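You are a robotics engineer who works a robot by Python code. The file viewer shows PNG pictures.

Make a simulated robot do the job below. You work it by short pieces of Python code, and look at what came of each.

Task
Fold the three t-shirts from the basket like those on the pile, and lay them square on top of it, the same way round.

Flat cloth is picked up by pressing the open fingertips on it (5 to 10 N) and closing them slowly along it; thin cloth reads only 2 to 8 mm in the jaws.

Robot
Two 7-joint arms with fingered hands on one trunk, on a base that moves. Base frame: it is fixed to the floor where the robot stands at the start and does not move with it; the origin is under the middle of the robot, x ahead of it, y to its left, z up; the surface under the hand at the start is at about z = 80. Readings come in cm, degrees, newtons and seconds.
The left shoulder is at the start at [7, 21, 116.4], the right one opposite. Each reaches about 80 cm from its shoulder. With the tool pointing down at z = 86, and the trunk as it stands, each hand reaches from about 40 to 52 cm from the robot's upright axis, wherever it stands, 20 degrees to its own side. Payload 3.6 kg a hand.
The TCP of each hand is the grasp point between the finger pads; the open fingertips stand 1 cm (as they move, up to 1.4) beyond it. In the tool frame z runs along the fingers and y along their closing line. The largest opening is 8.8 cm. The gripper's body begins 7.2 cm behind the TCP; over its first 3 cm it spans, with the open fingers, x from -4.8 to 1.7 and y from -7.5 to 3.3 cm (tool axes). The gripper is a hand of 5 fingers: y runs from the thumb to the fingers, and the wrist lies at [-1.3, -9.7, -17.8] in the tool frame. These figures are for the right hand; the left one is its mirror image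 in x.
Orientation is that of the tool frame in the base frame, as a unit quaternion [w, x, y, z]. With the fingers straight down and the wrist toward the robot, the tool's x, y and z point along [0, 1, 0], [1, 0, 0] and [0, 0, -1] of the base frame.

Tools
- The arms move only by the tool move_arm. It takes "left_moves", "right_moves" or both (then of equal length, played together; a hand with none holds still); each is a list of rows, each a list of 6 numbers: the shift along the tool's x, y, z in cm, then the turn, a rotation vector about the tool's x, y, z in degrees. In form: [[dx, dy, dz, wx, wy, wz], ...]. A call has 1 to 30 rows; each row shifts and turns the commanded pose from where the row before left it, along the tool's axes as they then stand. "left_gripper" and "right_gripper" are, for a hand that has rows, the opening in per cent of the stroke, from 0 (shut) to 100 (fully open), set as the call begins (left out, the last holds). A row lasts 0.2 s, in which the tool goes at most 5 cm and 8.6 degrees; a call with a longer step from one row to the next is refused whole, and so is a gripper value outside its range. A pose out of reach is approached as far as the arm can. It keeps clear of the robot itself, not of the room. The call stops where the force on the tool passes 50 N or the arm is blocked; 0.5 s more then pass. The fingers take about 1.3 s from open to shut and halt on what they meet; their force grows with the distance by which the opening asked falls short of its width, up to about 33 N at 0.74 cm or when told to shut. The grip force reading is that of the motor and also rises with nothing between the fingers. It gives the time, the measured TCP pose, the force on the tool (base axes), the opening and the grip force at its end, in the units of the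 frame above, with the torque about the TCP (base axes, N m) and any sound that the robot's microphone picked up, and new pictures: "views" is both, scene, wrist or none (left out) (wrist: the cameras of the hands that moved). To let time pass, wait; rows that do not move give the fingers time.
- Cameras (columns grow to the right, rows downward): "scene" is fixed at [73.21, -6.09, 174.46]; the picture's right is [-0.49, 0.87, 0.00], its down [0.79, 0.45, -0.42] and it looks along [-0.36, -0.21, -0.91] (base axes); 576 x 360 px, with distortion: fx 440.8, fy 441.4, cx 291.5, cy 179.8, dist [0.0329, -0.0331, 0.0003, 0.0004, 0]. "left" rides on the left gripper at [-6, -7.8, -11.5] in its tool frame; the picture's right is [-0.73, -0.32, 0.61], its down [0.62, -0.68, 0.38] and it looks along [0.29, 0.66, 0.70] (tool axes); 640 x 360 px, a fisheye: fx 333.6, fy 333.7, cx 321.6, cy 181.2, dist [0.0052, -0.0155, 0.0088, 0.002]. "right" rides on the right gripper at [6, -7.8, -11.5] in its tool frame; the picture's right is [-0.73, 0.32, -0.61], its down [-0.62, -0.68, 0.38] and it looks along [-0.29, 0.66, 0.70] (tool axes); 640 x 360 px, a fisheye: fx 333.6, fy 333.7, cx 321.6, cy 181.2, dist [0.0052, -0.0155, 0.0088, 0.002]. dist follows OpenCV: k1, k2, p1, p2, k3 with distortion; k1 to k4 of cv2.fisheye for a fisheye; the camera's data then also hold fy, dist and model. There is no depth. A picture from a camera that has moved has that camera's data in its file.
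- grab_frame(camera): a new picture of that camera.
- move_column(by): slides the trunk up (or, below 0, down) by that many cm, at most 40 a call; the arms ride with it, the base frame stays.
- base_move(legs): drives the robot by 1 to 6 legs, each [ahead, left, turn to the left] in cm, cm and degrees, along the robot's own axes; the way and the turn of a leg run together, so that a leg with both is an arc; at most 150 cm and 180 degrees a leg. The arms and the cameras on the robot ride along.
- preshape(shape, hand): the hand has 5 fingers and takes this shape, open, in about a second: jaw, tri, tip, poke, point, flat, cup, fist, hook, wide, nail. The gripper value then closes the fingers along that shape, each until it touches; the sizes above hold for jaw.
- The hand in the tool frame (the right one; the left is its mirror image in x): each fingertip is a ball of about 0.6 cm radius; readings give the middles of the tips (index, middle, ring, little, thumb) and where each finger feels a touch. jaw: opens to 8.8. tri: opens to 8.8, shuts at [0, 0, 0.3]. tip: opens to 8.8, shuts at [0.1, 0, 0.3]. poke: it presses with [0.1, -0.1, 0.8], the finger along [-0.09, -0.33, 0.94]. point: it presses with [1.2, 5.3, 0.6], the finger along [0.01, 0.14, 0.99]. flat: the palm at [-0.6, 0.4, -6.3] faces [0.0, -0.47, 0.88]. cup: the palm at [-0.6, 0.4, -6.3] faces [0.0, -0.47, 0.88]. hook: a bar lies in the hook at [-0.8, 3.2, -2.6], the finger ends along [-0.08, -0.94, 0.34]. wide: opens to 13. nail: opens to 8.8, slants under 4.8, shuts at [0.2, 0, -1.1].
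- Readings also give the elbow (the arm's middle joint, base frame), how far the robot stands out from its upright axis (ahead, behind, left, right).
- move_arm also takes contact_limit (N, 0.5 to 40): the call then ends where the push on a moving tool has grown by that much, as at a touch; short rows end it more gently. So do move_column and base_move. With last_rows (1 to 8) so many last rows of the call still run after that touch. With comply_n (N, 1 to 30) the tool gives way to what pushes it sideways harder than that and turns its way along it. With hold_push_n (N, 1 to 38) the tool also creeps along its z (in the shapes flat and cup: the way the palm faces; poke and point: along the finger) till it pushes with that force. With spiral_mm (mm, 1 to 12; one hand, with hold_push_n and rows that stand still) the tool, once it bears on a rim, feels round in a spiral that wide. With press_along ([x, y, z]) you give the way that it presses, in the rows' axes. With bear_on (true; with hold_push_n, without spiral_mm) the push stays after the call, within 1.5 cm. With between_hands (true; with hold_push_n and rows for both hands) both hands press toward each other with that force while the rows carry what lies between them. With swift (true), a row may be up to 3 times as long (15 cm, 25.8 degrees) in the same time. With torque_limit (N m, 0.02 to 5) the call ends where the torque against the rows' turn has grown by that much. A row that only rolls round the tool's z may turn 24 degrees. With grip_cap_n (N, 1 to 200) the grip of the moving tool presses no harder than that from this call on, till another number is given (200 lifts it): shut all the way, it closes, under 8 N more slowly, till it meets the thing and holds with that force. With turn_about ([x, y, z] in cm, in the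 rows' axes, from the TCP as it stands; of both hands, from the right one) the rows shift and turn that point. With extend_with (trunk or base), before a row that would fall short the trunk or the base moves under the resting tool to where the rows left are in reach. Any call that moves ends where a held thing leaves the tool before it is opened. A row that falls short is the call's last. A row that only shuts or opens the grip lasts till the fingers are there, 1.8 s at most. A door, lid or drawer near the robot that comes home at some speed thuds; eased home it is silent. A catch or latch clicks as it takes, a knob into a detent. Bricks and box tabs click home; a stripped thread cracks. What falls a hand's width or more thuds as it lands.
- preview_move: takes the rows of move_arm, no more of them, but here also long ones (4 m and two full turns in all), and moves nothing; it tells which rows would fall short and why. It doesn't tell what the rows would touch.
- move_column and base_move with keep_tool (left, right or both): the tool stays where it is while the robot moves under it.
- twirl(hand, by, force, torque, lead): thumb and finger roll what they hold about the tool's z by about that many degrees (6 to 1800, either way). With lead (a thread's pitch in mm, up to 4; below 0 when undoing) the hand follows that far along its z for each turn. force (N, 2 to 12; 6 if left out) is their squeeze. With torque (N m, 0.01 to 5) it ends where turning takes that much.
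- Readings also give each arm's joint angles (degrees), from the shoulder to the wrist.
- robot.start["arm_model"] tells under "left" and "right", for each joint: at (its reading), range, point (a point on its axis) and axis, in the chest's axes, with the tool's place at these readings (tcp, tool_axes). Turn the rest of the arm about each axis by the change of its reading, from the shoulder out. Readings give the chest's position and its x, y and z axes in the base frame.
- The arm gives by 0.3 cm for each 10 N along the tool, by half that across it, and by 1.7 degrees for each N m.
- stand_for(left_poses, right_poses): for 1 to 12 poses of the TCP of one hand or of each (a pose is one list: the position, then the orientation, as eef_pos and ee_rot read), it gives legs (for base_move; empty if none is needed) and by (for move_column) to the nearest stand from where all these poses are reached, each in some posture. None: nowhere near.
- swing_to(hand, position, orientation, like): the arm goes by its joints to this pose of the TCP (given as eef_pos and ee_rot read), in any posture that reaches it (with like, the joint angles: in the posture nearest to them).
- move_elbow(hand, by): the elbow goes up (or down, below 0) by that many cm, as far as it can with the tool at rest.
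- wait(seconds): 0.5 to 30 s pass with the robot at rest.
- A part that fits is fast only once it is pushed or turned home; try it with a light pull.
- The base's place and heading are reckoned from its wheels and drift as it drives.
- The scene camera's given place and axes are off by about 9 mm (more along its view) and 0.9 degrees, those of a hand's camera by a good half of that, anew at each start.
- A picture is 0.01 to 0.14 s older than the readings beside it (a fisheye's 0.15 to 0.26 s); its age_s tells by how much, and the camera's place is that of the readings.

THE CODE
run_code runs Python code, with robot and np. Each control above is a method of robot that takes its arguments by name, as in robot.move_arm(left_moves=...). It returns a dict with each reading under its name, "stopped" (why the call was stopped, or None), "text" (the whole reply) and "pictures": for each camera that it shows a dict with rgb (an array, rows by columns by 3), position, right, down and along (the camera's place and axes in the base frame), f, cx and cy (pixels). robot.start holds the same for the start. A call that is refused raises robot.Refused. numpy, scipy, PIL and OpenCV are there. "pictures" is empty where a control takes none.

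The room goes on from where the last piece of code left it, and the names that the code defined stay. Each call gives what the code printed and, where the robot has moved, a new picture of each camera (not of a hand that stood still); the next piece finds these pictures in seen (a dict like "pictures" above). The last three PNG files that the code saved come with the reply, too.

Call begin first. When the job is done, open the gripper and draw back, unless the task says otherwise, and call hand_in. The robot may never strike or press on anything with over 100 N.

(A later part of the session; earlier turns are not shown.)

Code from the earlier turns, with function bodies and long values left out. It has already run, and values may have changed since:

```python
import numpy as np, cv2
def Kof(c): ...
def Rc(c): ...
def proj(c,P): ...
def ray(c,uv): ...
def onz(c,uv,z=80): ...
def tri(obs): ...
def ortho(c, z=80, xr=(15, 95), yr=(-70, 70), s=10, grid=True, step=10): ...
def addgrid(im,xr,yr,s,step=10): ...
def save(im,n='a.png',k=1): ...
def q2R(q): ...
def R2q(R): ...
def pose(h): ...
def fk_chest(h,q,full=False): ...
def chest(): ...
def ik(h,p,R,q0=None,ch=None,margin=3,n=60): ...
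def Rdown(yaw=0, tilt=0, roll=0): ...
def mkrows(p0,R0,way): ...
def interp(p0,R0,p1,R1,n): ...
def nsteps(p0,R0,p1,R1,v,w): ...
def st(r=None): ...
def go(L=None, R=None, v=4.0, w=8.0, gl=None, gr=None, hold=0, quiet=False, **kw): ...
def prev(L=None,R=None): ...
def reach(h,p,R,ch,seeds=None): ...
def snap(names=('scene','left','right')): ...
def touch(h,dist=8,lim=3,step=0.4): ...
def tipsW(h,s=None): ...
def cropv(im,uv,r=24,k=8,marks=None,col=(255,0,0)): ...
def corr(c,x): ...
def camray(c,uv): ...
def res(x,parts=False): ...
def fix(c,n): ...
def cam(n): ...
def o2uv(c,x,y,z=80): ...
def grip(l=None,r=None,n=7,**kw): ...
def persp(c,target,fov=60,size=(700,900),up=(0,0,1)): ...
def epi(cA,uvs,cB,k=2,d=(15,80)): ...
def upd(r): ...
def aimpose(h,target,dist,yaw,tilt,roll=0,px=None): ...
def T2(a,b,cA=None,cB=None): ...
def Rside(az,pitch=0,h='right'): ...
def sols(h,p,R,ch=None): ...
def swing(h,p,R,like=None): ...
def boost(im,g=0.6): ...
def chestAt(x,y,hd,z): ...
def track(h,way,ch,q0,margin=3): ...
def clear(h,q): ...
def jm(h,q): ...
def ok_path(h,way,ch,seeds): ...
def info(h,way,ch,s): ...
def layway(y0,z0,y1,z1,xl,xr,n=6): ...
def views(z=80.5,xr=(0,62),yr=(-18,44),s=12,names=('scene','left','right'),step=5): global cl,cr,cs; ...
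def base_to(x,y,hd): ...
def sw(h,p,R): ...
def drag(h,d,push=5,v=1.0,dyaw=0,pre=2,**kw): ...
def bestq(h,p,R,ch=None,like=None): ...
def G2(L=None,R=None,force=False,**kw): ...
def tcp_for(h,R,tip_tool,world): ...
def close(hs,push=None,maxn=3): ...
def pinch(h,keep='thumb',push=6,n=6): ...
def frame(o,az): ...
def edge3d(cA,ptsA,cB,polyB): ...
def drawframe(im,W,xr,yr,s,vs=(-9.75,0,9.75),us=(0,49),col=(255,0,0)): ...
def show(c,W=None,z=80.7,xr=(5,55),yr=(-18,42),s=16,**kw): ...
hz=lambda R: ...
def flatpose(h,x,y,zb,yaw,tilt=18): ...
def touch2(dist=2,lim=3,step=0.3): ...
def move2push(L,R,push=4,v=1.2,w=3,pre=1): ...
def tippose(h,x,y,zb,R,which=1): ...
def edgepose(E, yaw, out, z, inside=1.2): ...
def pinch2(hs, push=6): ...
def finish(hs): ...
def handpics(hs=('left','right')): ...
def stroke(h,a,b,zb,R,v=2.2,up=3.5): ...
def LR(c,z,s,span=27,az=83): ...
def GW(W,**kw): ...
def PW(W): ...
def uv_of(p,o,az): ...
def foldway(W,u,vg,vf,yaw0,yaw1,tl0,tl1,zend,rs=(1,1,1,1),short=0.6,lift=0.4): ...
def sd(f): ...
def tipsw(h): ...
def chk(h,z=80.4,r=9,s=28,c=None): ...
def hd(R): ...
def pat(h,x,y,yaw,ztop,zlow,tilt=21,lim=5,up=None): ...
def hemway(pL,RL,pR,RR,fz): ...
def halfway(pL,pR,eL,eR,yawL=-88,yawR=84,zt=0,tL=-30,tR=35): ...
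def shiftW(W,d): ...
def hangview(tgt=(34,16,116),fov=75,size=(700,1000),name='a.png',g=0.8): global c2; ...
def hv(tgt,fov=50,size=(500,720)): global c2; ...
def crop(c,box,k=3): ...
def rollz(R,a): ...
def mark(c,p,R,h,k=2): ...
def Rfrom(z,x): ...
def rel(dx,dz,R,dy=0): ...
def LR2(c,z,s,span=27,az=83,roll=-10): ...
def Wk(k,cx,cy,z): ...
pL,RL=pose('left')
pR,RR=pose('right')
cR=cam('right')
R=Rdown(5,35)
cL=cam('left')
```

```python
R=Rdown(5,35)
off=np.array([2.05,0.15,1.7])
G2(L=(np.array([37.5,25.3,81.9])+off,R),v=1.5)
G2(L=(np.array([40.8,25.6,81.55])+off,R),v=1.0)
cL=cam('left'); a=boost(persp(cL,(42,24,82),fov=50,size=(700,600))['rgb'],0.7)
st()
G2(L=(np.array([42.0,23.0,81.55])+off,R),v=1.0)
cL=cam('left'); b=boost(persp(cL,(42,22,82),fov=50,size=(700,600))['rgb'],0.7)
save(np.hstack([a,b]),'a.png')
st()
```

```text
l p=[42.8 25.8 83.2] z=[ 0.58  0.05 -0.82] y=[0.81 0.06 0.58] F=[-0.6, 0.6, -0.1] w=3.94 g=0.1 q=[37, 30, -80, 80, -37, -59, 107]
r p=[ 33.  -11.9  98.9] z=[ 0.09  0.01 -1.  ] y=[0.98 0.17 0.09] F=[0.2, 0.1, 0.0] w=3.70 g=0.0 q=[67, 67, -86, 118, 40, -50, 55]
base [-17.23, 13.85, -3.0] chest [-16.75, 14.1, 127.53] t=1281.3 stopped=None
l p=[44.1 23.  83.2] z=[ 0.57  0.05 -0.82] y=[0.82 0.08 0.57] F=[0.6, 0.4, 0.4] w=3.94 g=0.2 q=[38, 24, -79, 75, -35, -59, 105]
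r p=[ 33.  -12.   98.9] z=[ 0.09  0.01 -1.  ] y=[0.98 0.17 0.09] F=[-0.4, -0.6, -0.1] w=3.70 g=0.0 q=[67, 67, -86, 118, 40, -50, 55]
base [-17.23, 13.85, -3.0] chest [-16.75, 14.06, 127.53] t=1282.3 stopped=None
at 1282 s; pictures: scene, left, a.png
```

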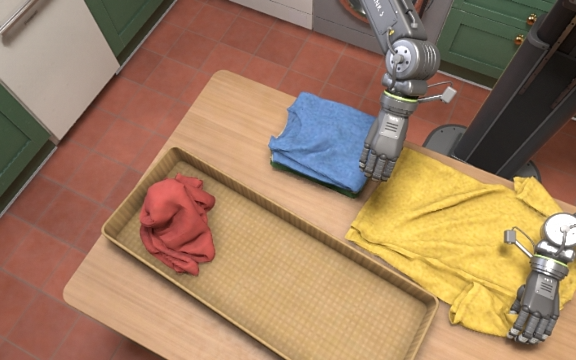

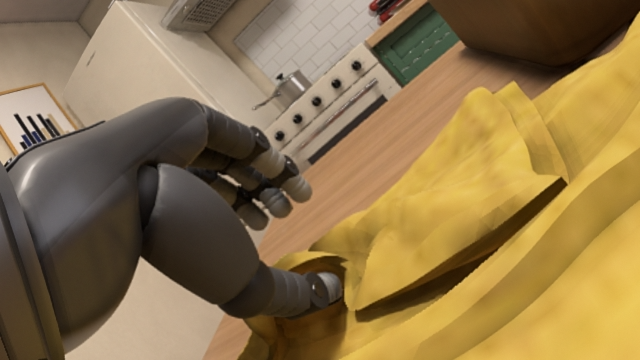

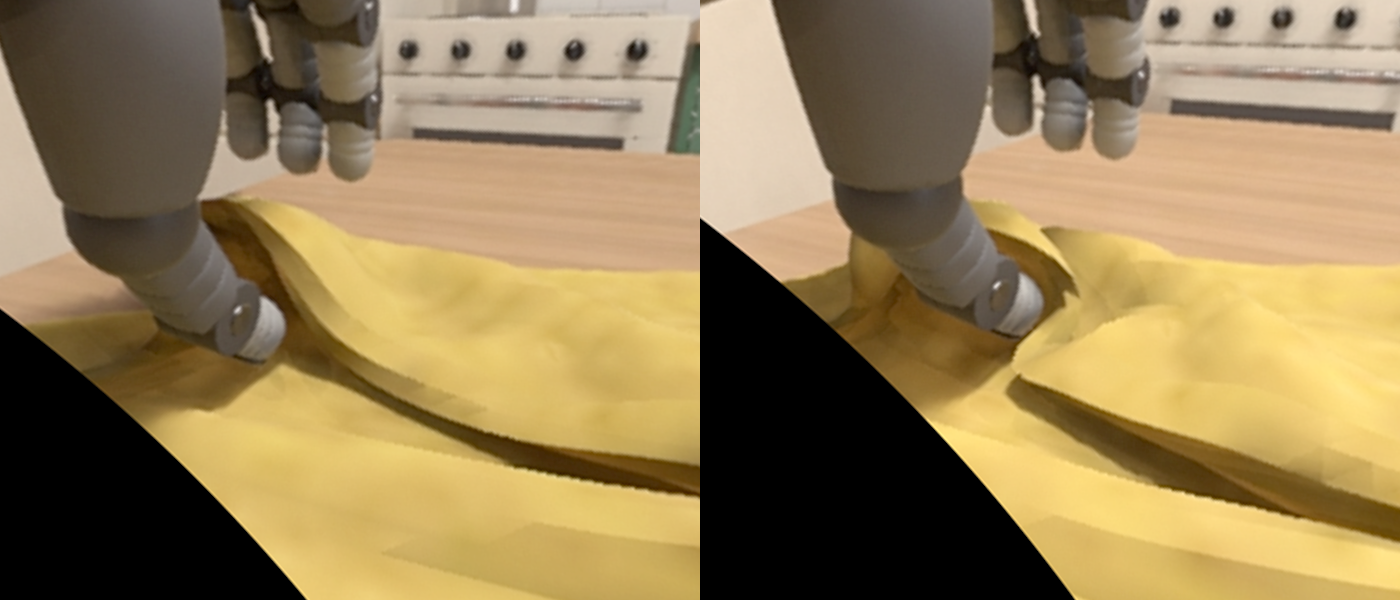

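```python
p,R=pose('left')
G2(L=(p+np.array([0.3,0.4,-0.1]),R),v=1.0)
grip(0,None,n=8)
st()
p,R=pose('left')
G2(L=(p+np.array([1.0,0.5,4]),Rdown(8,20)),v=1.2,w=4)
cL=cam('left'); save(boost(persp(cL,(44,21,84),fov=65,size=(900,700))['rgb'],0.7),'a.png')
st()
```

```text
l p=[44.3 23.6 83.1] z=[ 0.57  0.05 -0.82] y=[0.82 0.08 0.57] F=[0.2, 0.6, 0.7] w=0.00 g=14.1 q=[38, 25, -79, 75, -35, -58, 106]
r p=[ 33.  -12.   98.9] z=[ 0.09  0.01 -1.  ] y=[0.98 0.17 0.09] F=[0.1, -0.2, 0.1] w=3.72 g=0.0 q=[67, 67, -86, 118, 40, -50, 55]
base [-17.23, 13.85, -3.0] chest [-16.76, 14.09, 127.53] t=1285.9 stopped=None
l p=[45.3 24.1 87.2] z=[ 0.34  0.04 -0.94] y=[0.93 0.13 0.34] F=[-0.2, 0.4, -0.5] w=0.00 g=13.9 q=[46, 28, -75, 83, -6, -62, 87]
r p=[ 33.  -12.   98.9] z=[ 0.09  0.01 -1.  ] y=[0.98 0.17 0.09] F=[-0.8, 0.5, 0.2] w=3.72 g=0.0 q=[68, 67, -86, 118, 40, -50, 55]
base [-17.23, 13.85, -3.0] chest [-16.74, 14.09, 127.48] t=1287.4 stopped=None
at 1288 s; pictures: scene, left, a.png
```

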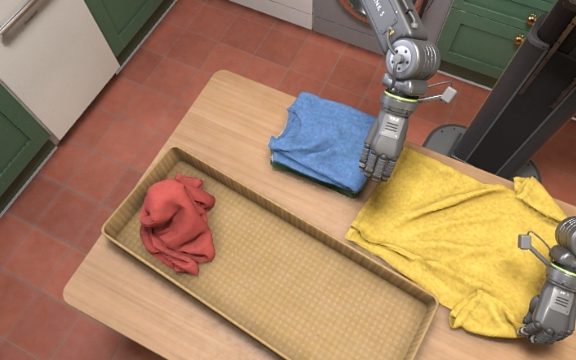

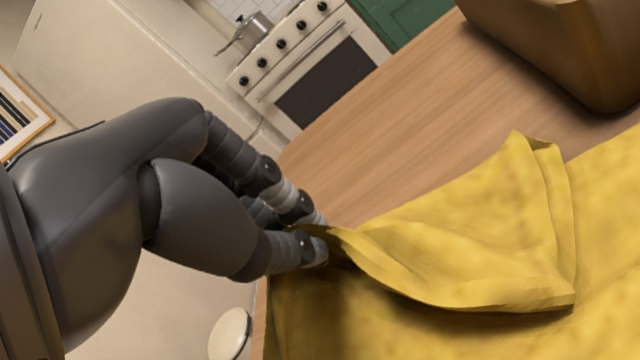

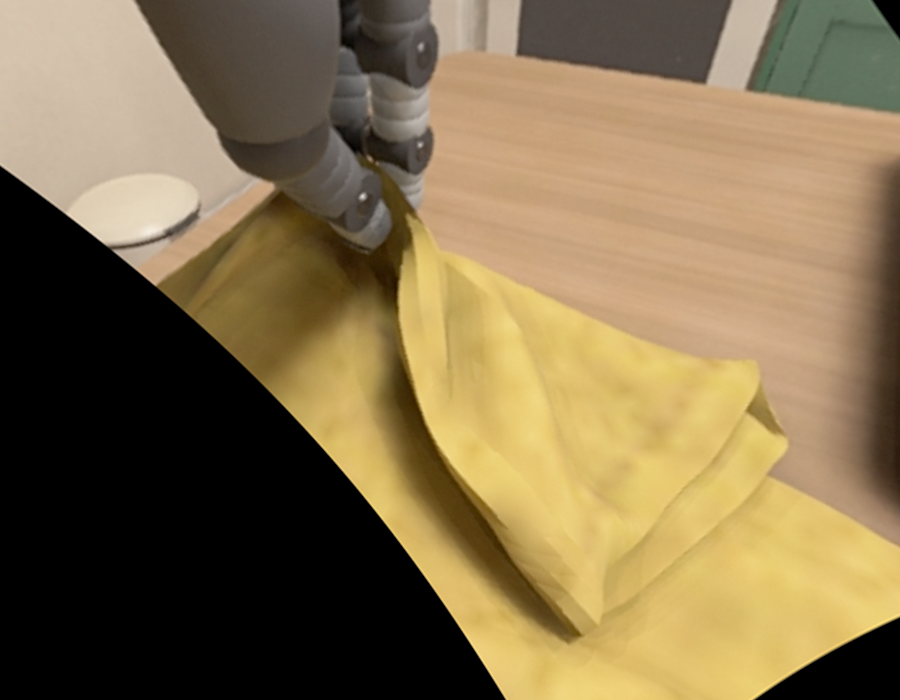

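```python
Ws=[(np.array([46.8,25.8,89.]),Rdown(33,3)),(np.array([48.5,26.8,87.]),Rdown(52,-15)),(np.array([49,27.2,83.2]),Rdown(55,-25))]
pR=pose('right')
PW([(w,pR) for w in Ws])
```

```text
left hand would fall short: row 3 (row 3: the arm is stretched; short by 1.9 cm and 5.0 degrees; the last pose is in reach with the trunk moved by -5.0 cm; with extend_with the robot looks for a place from which the rows are in reach)
left
at 1288 s; pictures: scene
```

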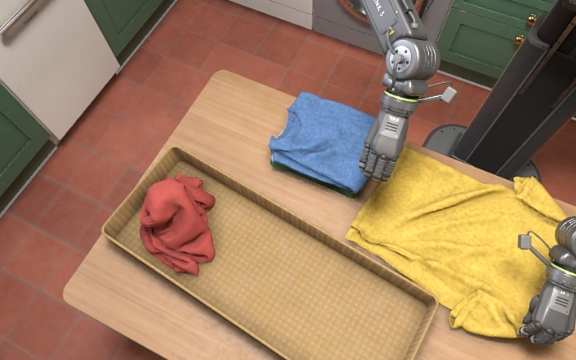

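```python
r=upd(robot.move_column(by=-8,keep_tool='both')); st()
pR=pose('right')
PW([(w,pR) for w in Ws])
G2(L=Ws[0],v=1.2,w=4); G2(L=Ws[1],v=1.2,w=4)
cL=cam('left'); save(boost(persp(cL,(47,22,83),fov=75,size=(900,700))['rgb'],0.7),'a.png')
c=cam('scene'); save(c['rgb'][200:360,400:576],'b.png',5)
```

```text
l p=[45.2 24.1 87. ] z=[ 0.34  0.04 -0.94] y=[0.93 0.13 0.34] F=[0.4, 0.2, -0.4] w=0.00 g=13.7 q=[51, 32, -72, 95, 2, -71, 80]
r p=[ 33.  -11.9  98.9] z=[ 0.09  0.01 -1.  ] y=[0.98 0.17 0.09] F=[-0.7, 0.6, -0.3] w=3.72 g=0.0 q=[77, 69, -82, 122, 53, -58, 49]
base [-17.23, 13.85, -3.0] chest [-16.79, 14.06, 119.54] t=1289.4 stopped=None
every row is in reach
left
at 1295 s; pictures: scene, left, a.png, b.png
```

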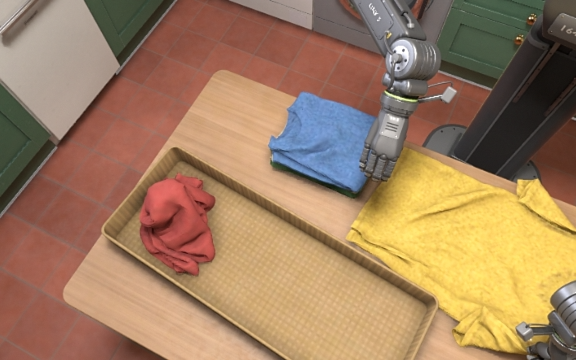

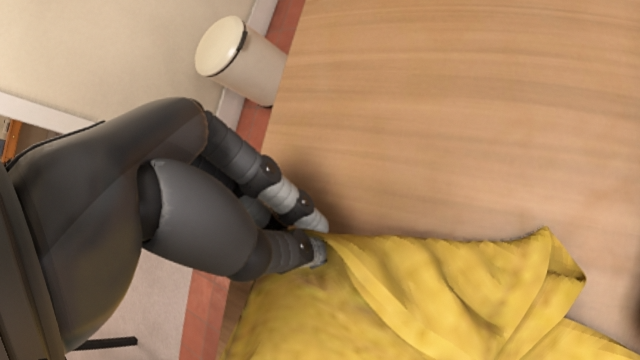

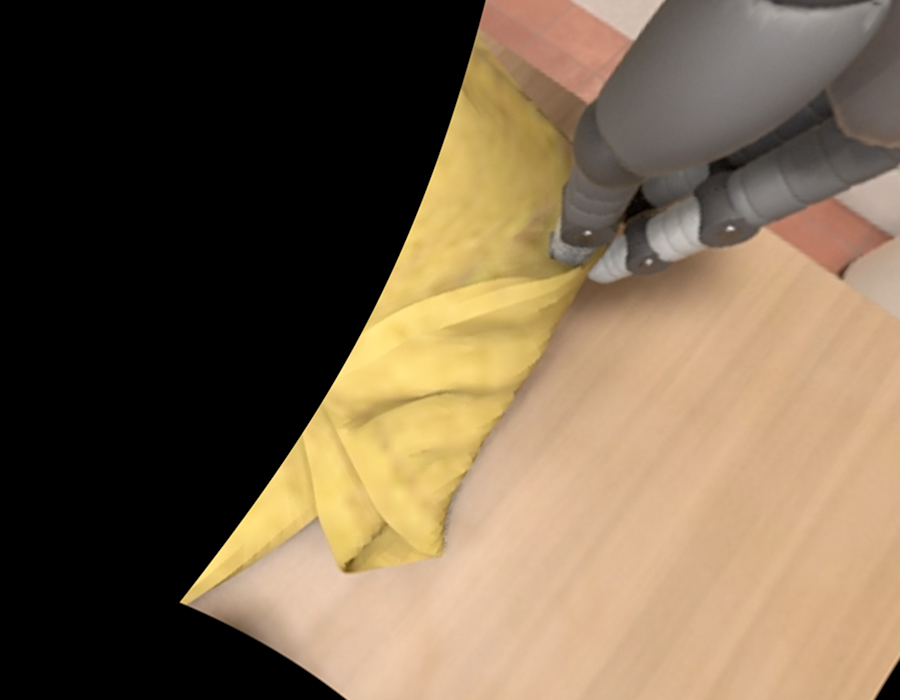

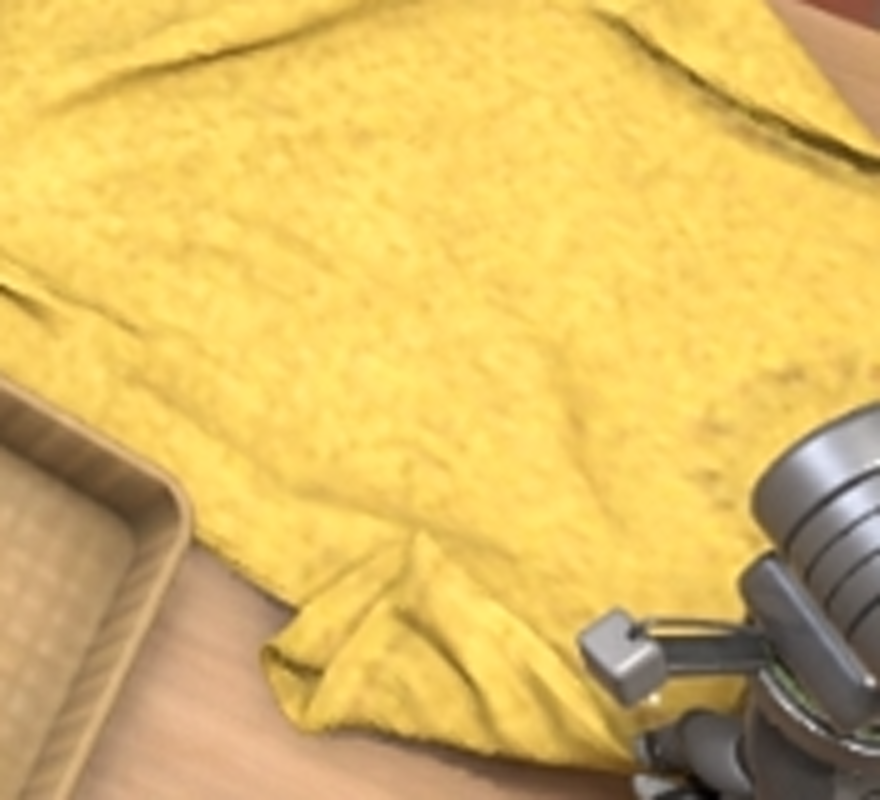

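```python
G2(L=(np.array([47.3,27.6,82.6]),Rdown(55,-25)),v=1.2,w=4)
grip(35,None)
p,R=pose('left')
G2(L=(p+np.array([1.6,2.6,0.3]),R),v=1.2)
G2(L=(p+np.array([1.6,2.6,6]),R),v=2)
G2(L=(np.array([36,32,96.]),Rdown(-15,5)),R=(np.array([38,2,96.]),Rdown(40,0)),v=4,gl=45)
cR=cam('right');cL=cam('left')
save(show(cL,xr=(25,60),yr=(5,40),s=24),'a.png')
save(show(cR,xr=(25,60),yr=(5,40),s=24),'b.png')
print(cL['position'],cR['position'])
```

```text
[ 25.47297515  28.14337129 105.68412276] [ 28.19146101   1.12029837 107.25399049]
at 1304 s; pictures: scene, right, left, a.png, b.png
```

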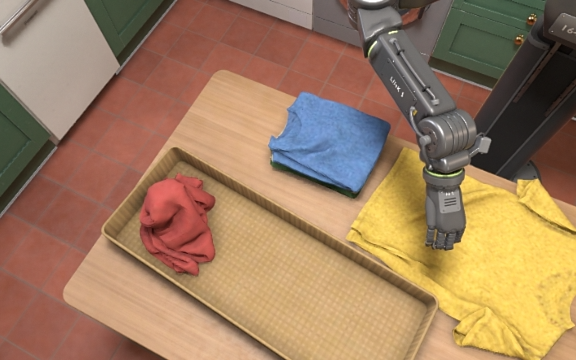

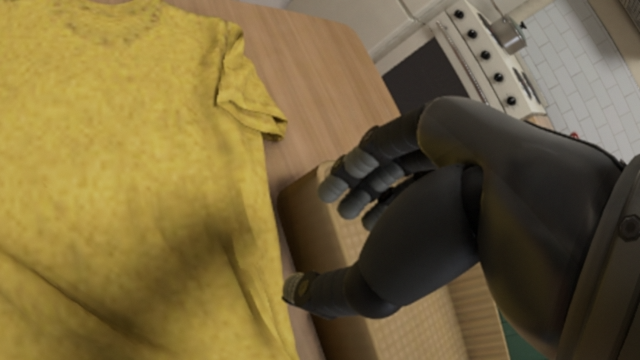

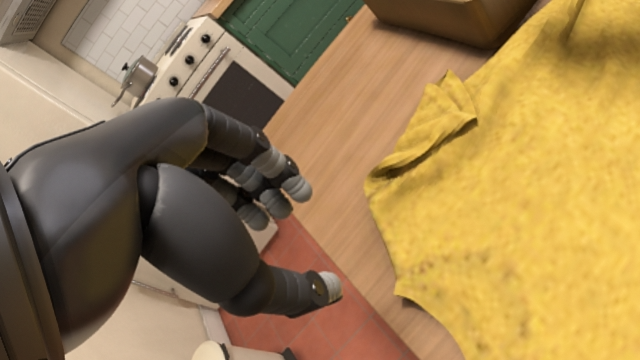

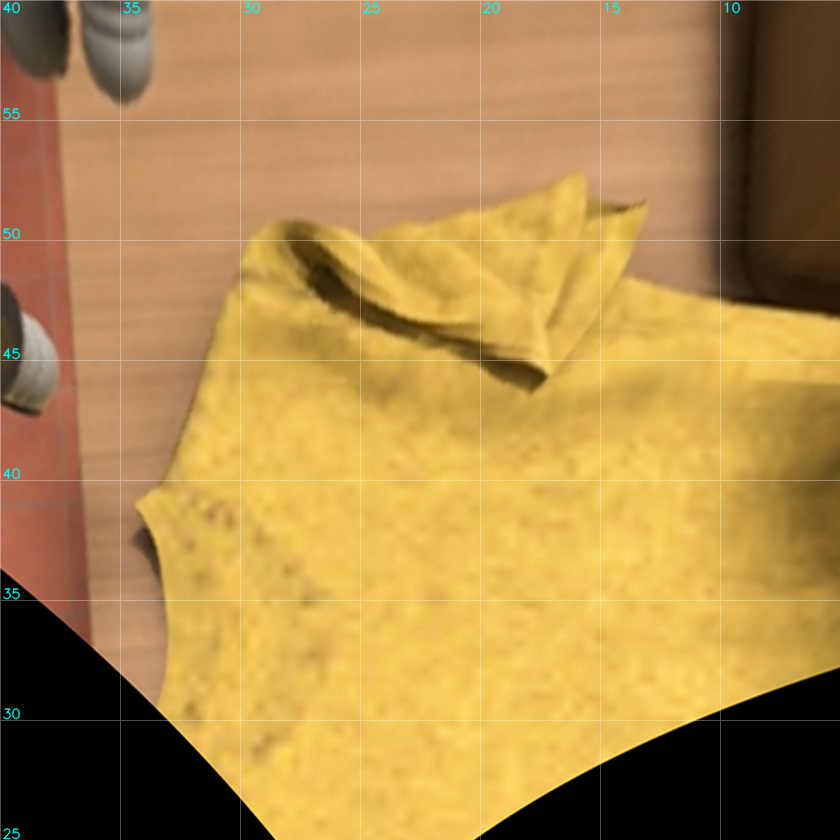

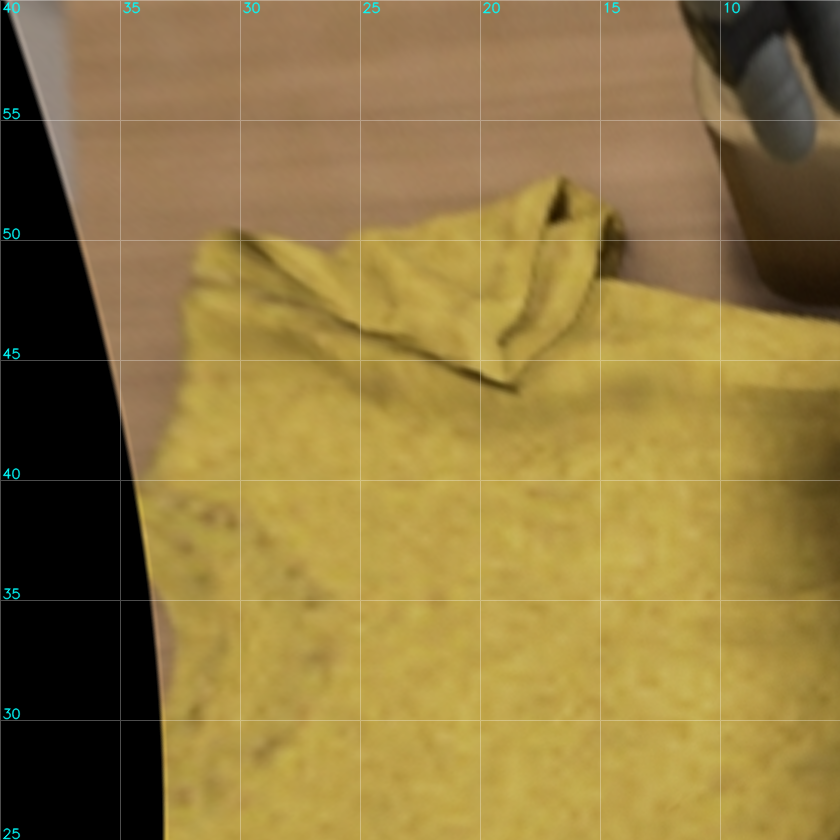

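```python
RR=Rdown(15,22); RL=Rdown(-50,0)
G2(L=(np.array([38,28,88.]),RL),R=(np.array([39.5,18.5,90.]),RR),v=4,gl=0,gr=0)
G2(L=(np.array([38,27.5,82.3]),RL),R=(np.array([40,19.2,83.]),RR),v=2.5)
touch('left',dist=2.5,step=0.3)
pL,RL=pose('left')
G2(L=(pL+np.array([0,0,-0.25]),RL),R=(np.array([40.5,19.2,81.6]),RR),v=0.6,hold=1)
st()
print(prev(R=(np.array([56,21.5,81.4]),Rdown(15,30)))[:200])
```

```text
l p=[38.1 27.5 81.1] z=[-0.  0. -1.] y=[ 0.64 -0.77 -0.  ] F=[0.2, -1.8, 3.8] w=0.00 g=13.9 q=[85, 42, -122, 89, 81, -18, 6]
r p=[40.5 19.3 81.5] z=[ 0.36  0.09 -0.93] y=[0.9  0.24 0.38] F=[0.1, -0.2, -1.2] w=0.02 g=12.5 q=[53, 11, -88, 81, -5, -54, 80]
base [-17.23, 13.85, -3.0] chest [-16.77, 14.19, 120.03] t=1310.6 stopped=None
right hand would fall short: row 1 (row 1: the arm is stretched; short by 2.7 cm and 1.0 degrees; the last pose is in reach with the trunk moved by -10.0 cm; with extend_with the robot looks for a pla
at 1311 s; pictures: scene, right, left
```

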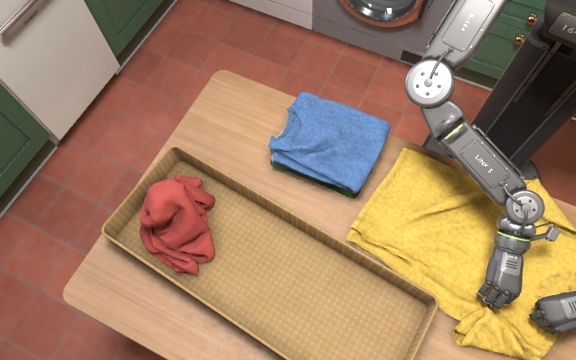

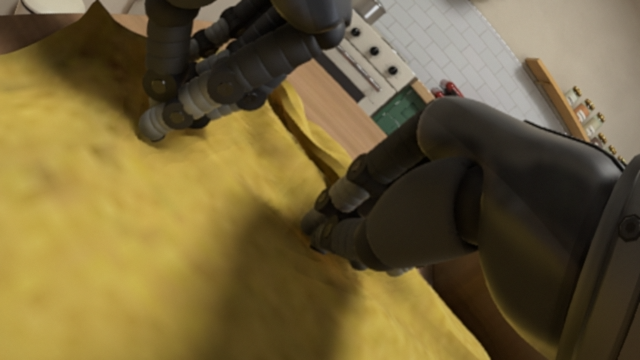

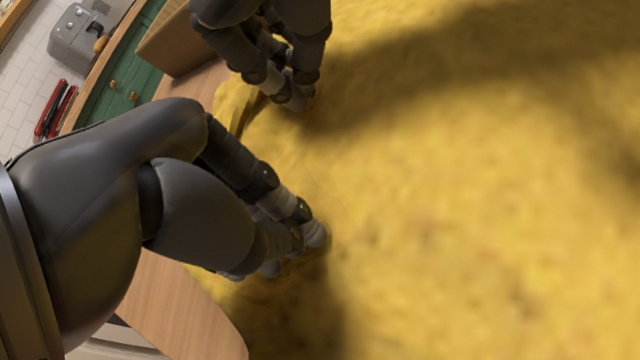

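```python
G2(R=(np.array([47,20,81.6]),RR),v=1.0)
a=cam('left')
G2(R=(np.array([52.3,21.3,81.5]),Rdown(15,26)),v=1.0)
st()
b=cam('left')
pL,RL=pose('left')
G2(L=(pL+np.array([-4.2,0,-0.1]),RL),v=0.8)
st()
c=cam('scene'); save(c['rgb'][200:360,400:576],'b.png',5)
save(np.hstack([a['rgb'][:240,100:400],b['rgb'][:240,100:400]]),'a.png',2)
```

```text
l p=[38.1 27.5 81.1] z=[-0.  0. -1.] y=[ 0.64 -0.77 -0.  ] F=[0.6, -0.4, 3.9] w=0.00 g=13.9 q=[85, 42, -122, 89, 80, -18, 7]
r p=[52.3 21.6 81.6] z=[ 0.43  0.12 -0.9 ] y=[0.87 0.23 0.44] F=[-0.3, -0.8, -0.5] w=0.02 g=11.9 q=[58, -11, -84, 30, -7, -25, 82]
base [-17.23, 13.85, -3.0] chest [-16.74, 14.23, 120.03] t=1317.9 stopped=None
l p=[33.9 27.5 81.1] z=[ 0.  0. -1.] y=[ 0.64 -0.77 -0.  ] F=[2.7, -0.4, 8.2] w=0.00 g=13.9 q=[81, 48, -118, 100, 60, -22, 23]
r p=[52.2 21.5 81.6] z=[ 0.43  0.12 -0.9 ] y=[0.87 0.23 0.44] F=[0.7, -0.3, -0.4] w=0.02 g=12.2 q=[58, -11, -84, 30, -7, -25, 82]
base [-17.23, 13.85, -3.0] chest [-16.76, 14.24, 120.03] t=1320.0 stopped=None
at 1320 s; pictures: scene, right, left, b.png, a.png
```

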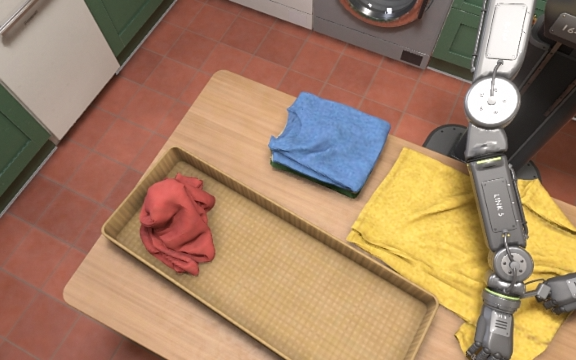

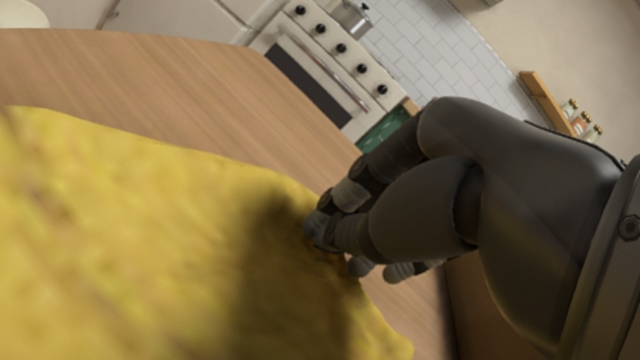

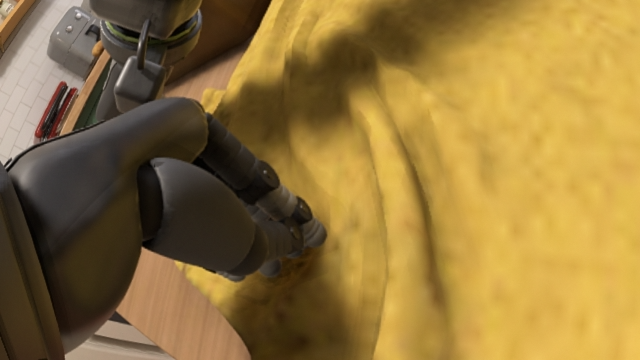

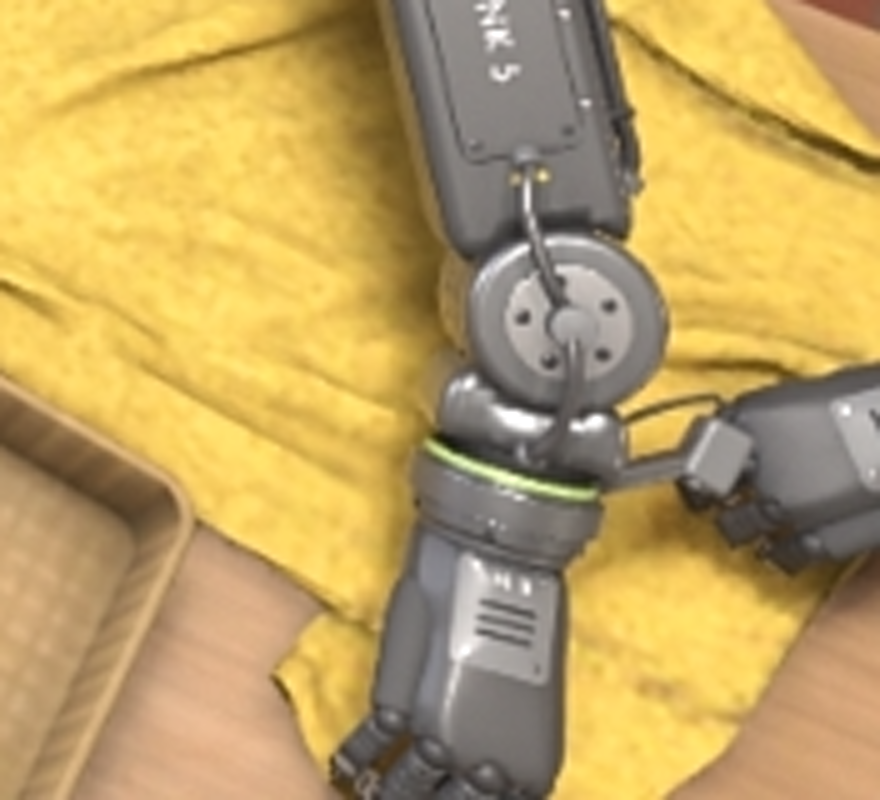

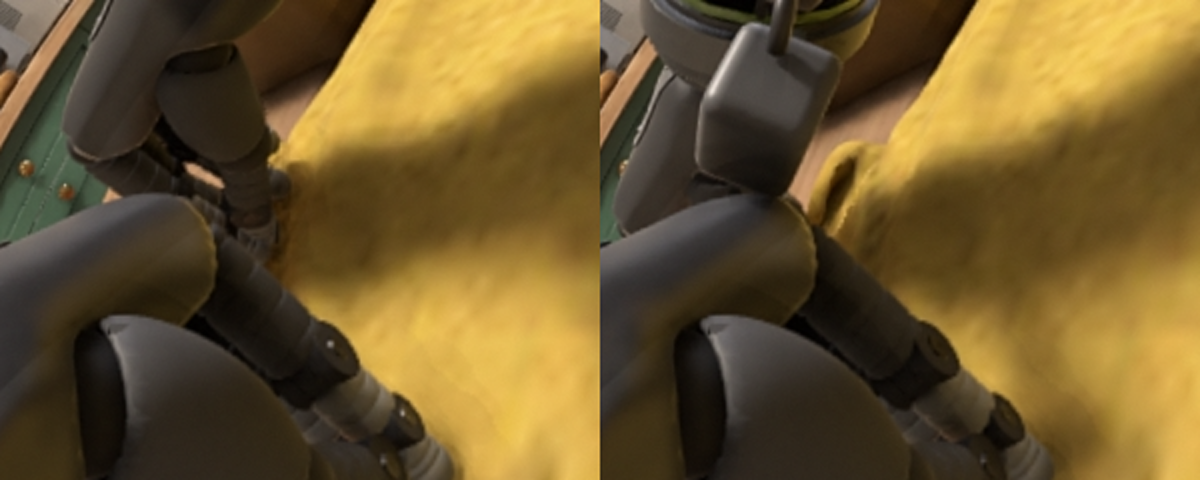

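```python
pL,RL=pose('left');pR,RR_=pose('right')
G2(L=(pL+np.array([0,0,4]),RL),R=(pR+np.array([-0.5,0,4]),RR_),v=1.5)
G2(L=(np.array([32,33,94.]),Rdown(-35,0)),R=(np.array([38,2,98.]),Rdown(30,10)),v=4,gl=45)
base_to(-27,14,-3)
upd(robot.move_column(by=7))
st()
cR=cam('right');cL=cam('left');c=cam('scene')
save(show(cL,xr=(3,60),yr=(-16,42),s=16),'a.png')
save(show(cR,xr=(3,60),yr=(-16,42),s=16),'b.png')
save(show(c,xr=(3,60),yr=(-16,42),s=16),'c.png')
```

```text
l p=[ 22.1  33.  101. ] z=[-0. -0. -1.] y=[ 0.82 -0.58  0.  ] F=[0.9, -1.2, -0.2] w=3.89 g=0.0 q=[96, 67, -113, 120, 63, -40, 33]
r p=[ 28.5   1.9 104.9] z=[ 0.15  0.09 -0.99] y=[0.86 0.49 0.17] F=[0.2, -0.3, -0.1] w=0.02 g=11.7 q=[82, 47, -91, 109, 53, -46, 43]
base [-27.0, 13.68, -3.1] chest [-26.61, 14.5, 127.05] t=1329.7 stopped=None
at 1330 s; pictures: scene, right, left, a.png, b.png, c.png
```

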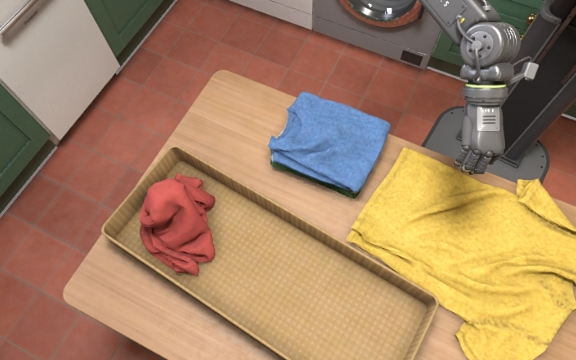

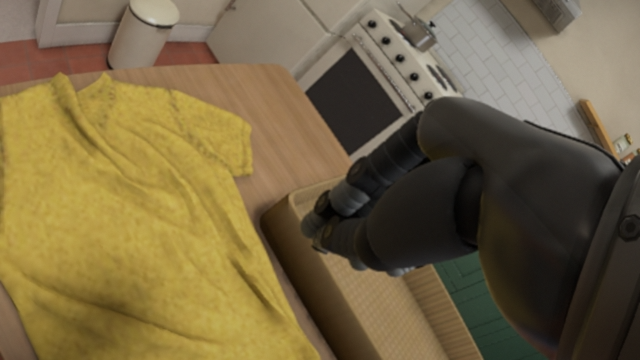

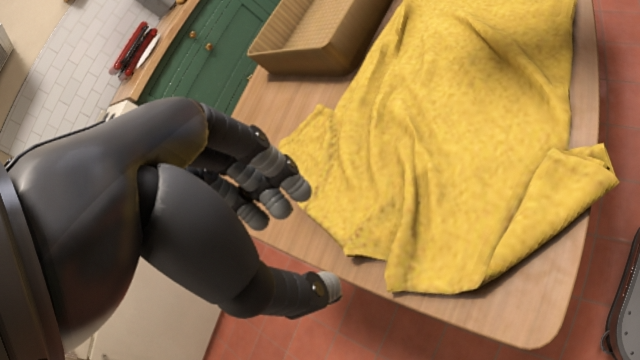

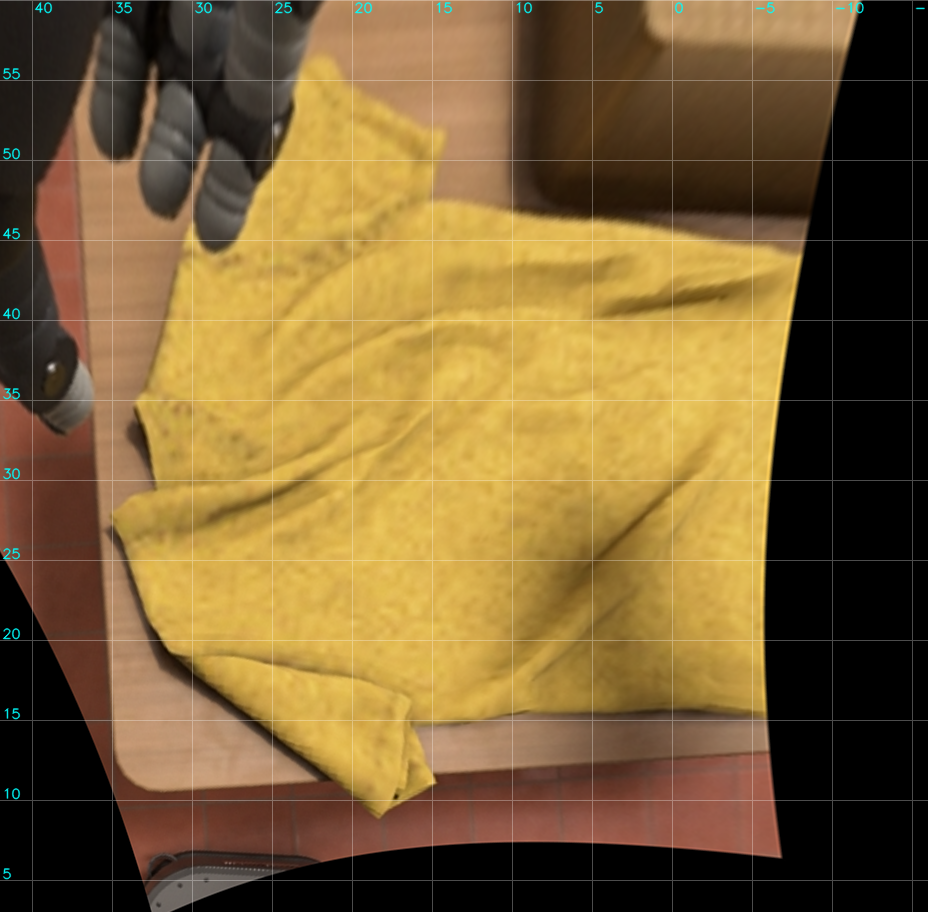

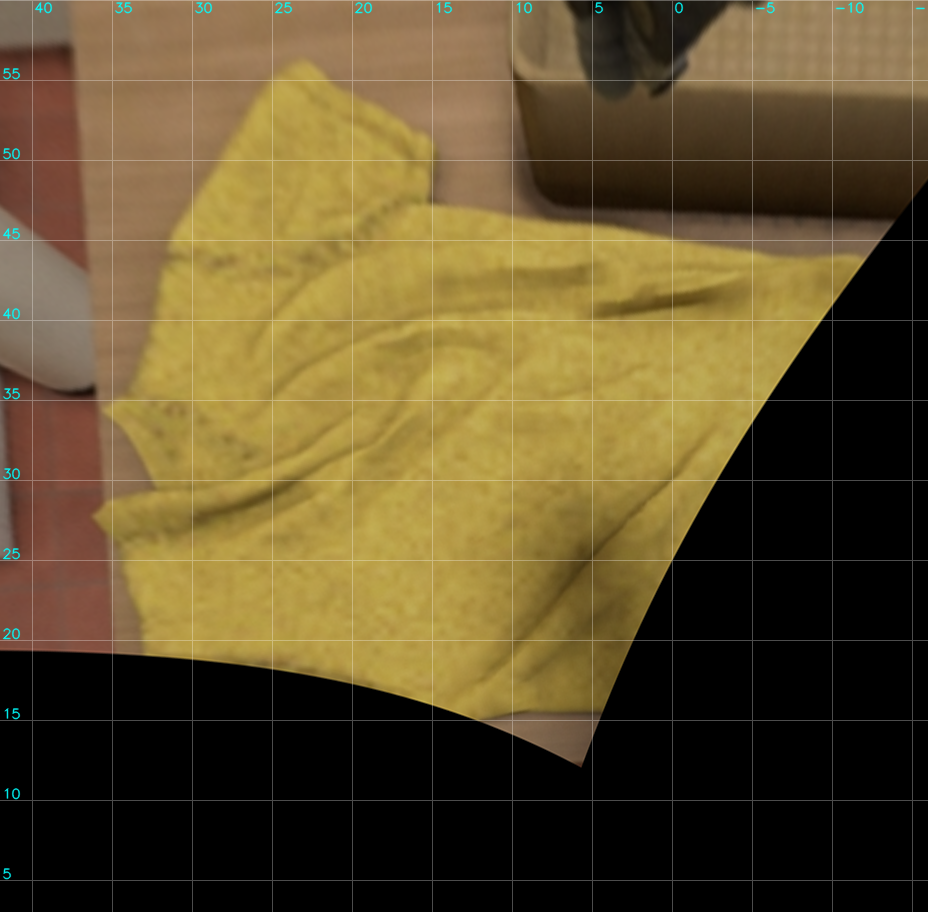

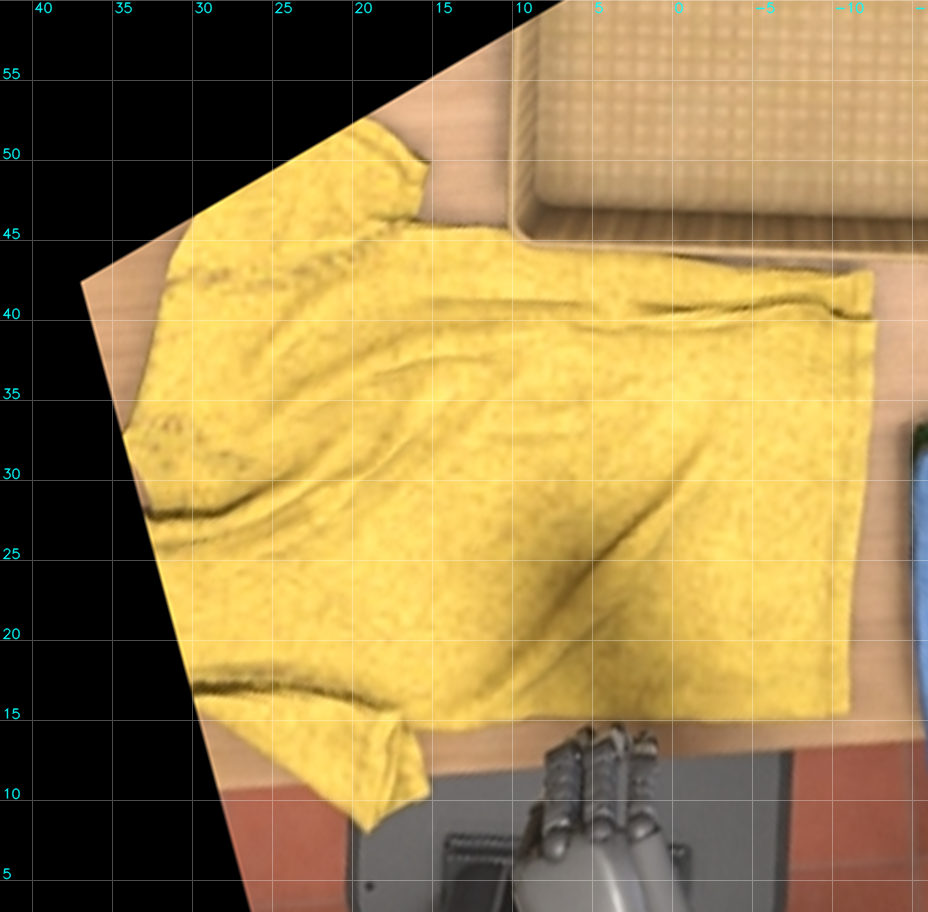

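```python
base_to(-33,13,-3)
RL=Rdown(-15,0);RR=Rdown(0,0)
G2(L=(np.array([21.5,23,90.]),RL),R=(np.array([19.5,-2.5,90.]),RR),v=4,gl=0,gr=0)
G2(L=(np.array([21.5,23,82.4]),RL),R=(np.array([19.5,-2.5,82.4]),RR),v=2.5)
touch2(dist=2.5)
pL,RL=pose('left');pR,RR=pose('right')
move2push((pL+np.array([-5.6,0,0]),RL),(pR+np.array([-4.0,0.3,0]),RR),push=4)
st()
pL,RL=pose('left');pR,RR=pose('right')
G2(R=(pR+np.array([0,0,4]),RR),v=1.5)
G2(R=(np.array([22,11,88.]),Rdown(25,0)),v=3)
cR=cam('right');cL=cam('left');c=cam('scene')
save(show(c,xr=(3,60),yr=(-16,42),s=16),'c.png')
save(show(cR,xr=(3,40),yr=(5,42),s=20),'b.png')
```

```text
l p=[16.2 23.  81.2] z=[ 0. -0. -1.] y=[ 0.97 -0.26  0.  ] F=[1.9, -0.6, 5.0] w=0.00 g=13.9 q=[61, 39, -106, 99, 15, -50, 85]
r p=[15.4 -2.1 81.1] z=[ 0. -0. -1.] y=[1. 0. 0.] F=[1.6, 0.0, 3.6] w=0.02 g=12.1 q=[53, 40, -95, 99, 15, -57, 84]
base [-33.25, 13.4, -2.9] chest [-32.99, 13.79, 127.01] t=1344.4 stopped=None
at 1348 s; pictures: scene, right, left, c.png, b.png
```

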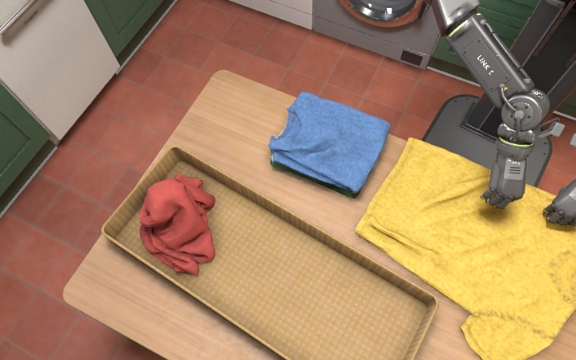

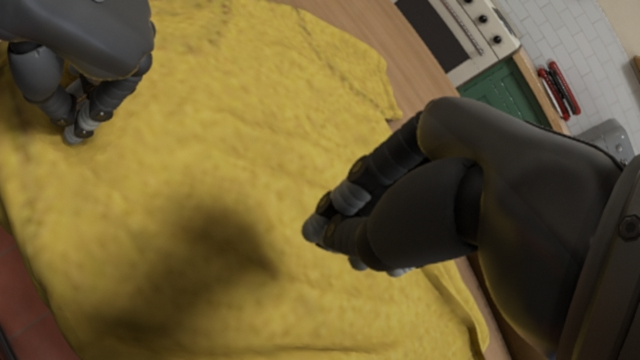

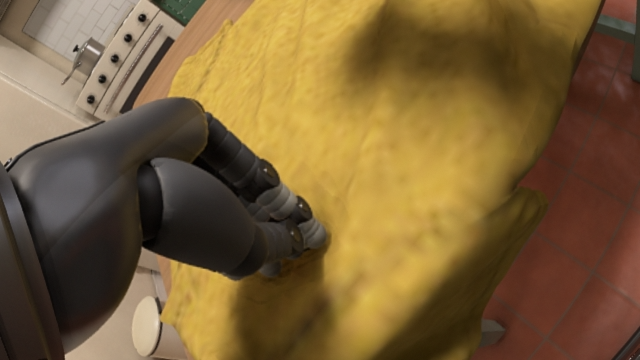

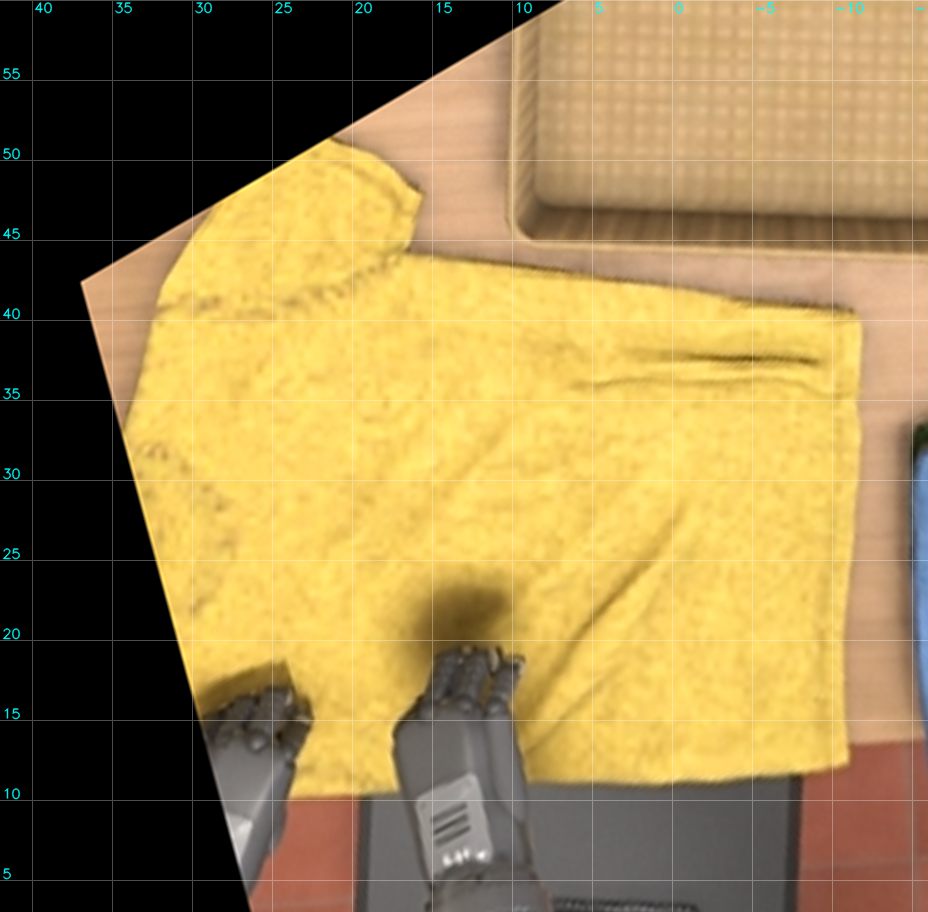

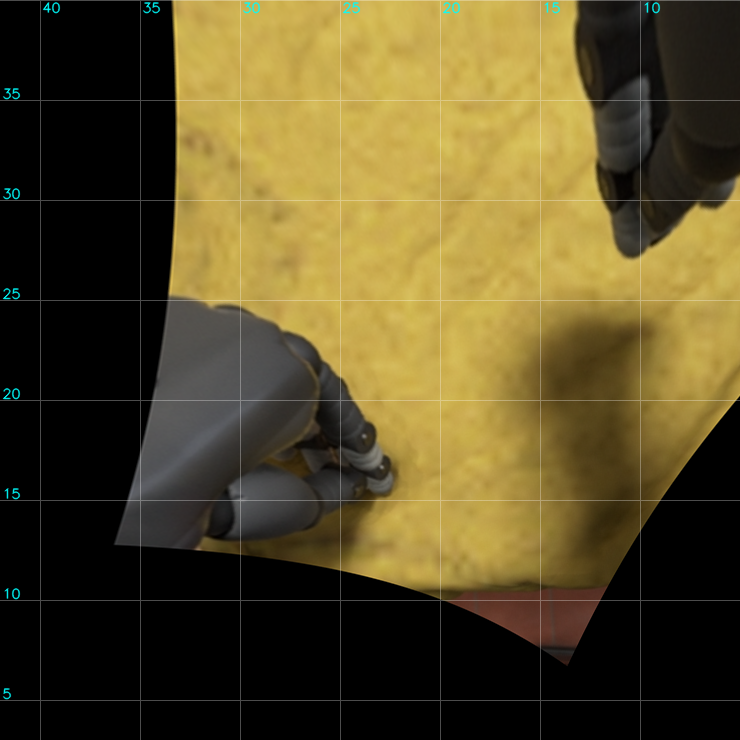

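```python
pL,RL=pose('left')
G2(L=(pL+np.array([0,0,5]),RL),v=1.5)
G2(L=(np.array([13,37,99.]),Rdown(-20,5)),R=(np.array([22,-8,100.]),Rdown(25,5)),v=4,gl=45,gr=45)
cR=cam('right');cL=cam('left');c=cam('scene')
save(show(cL,xr=(3,60),yr=(-16,42),s=16),'a.png')
save(show(cR,xr=(3,60),yr=(-16,42),s=16),'b.png')
```

```text
at 1355 s; pictures: scene, right, left, a.png, b.png
```

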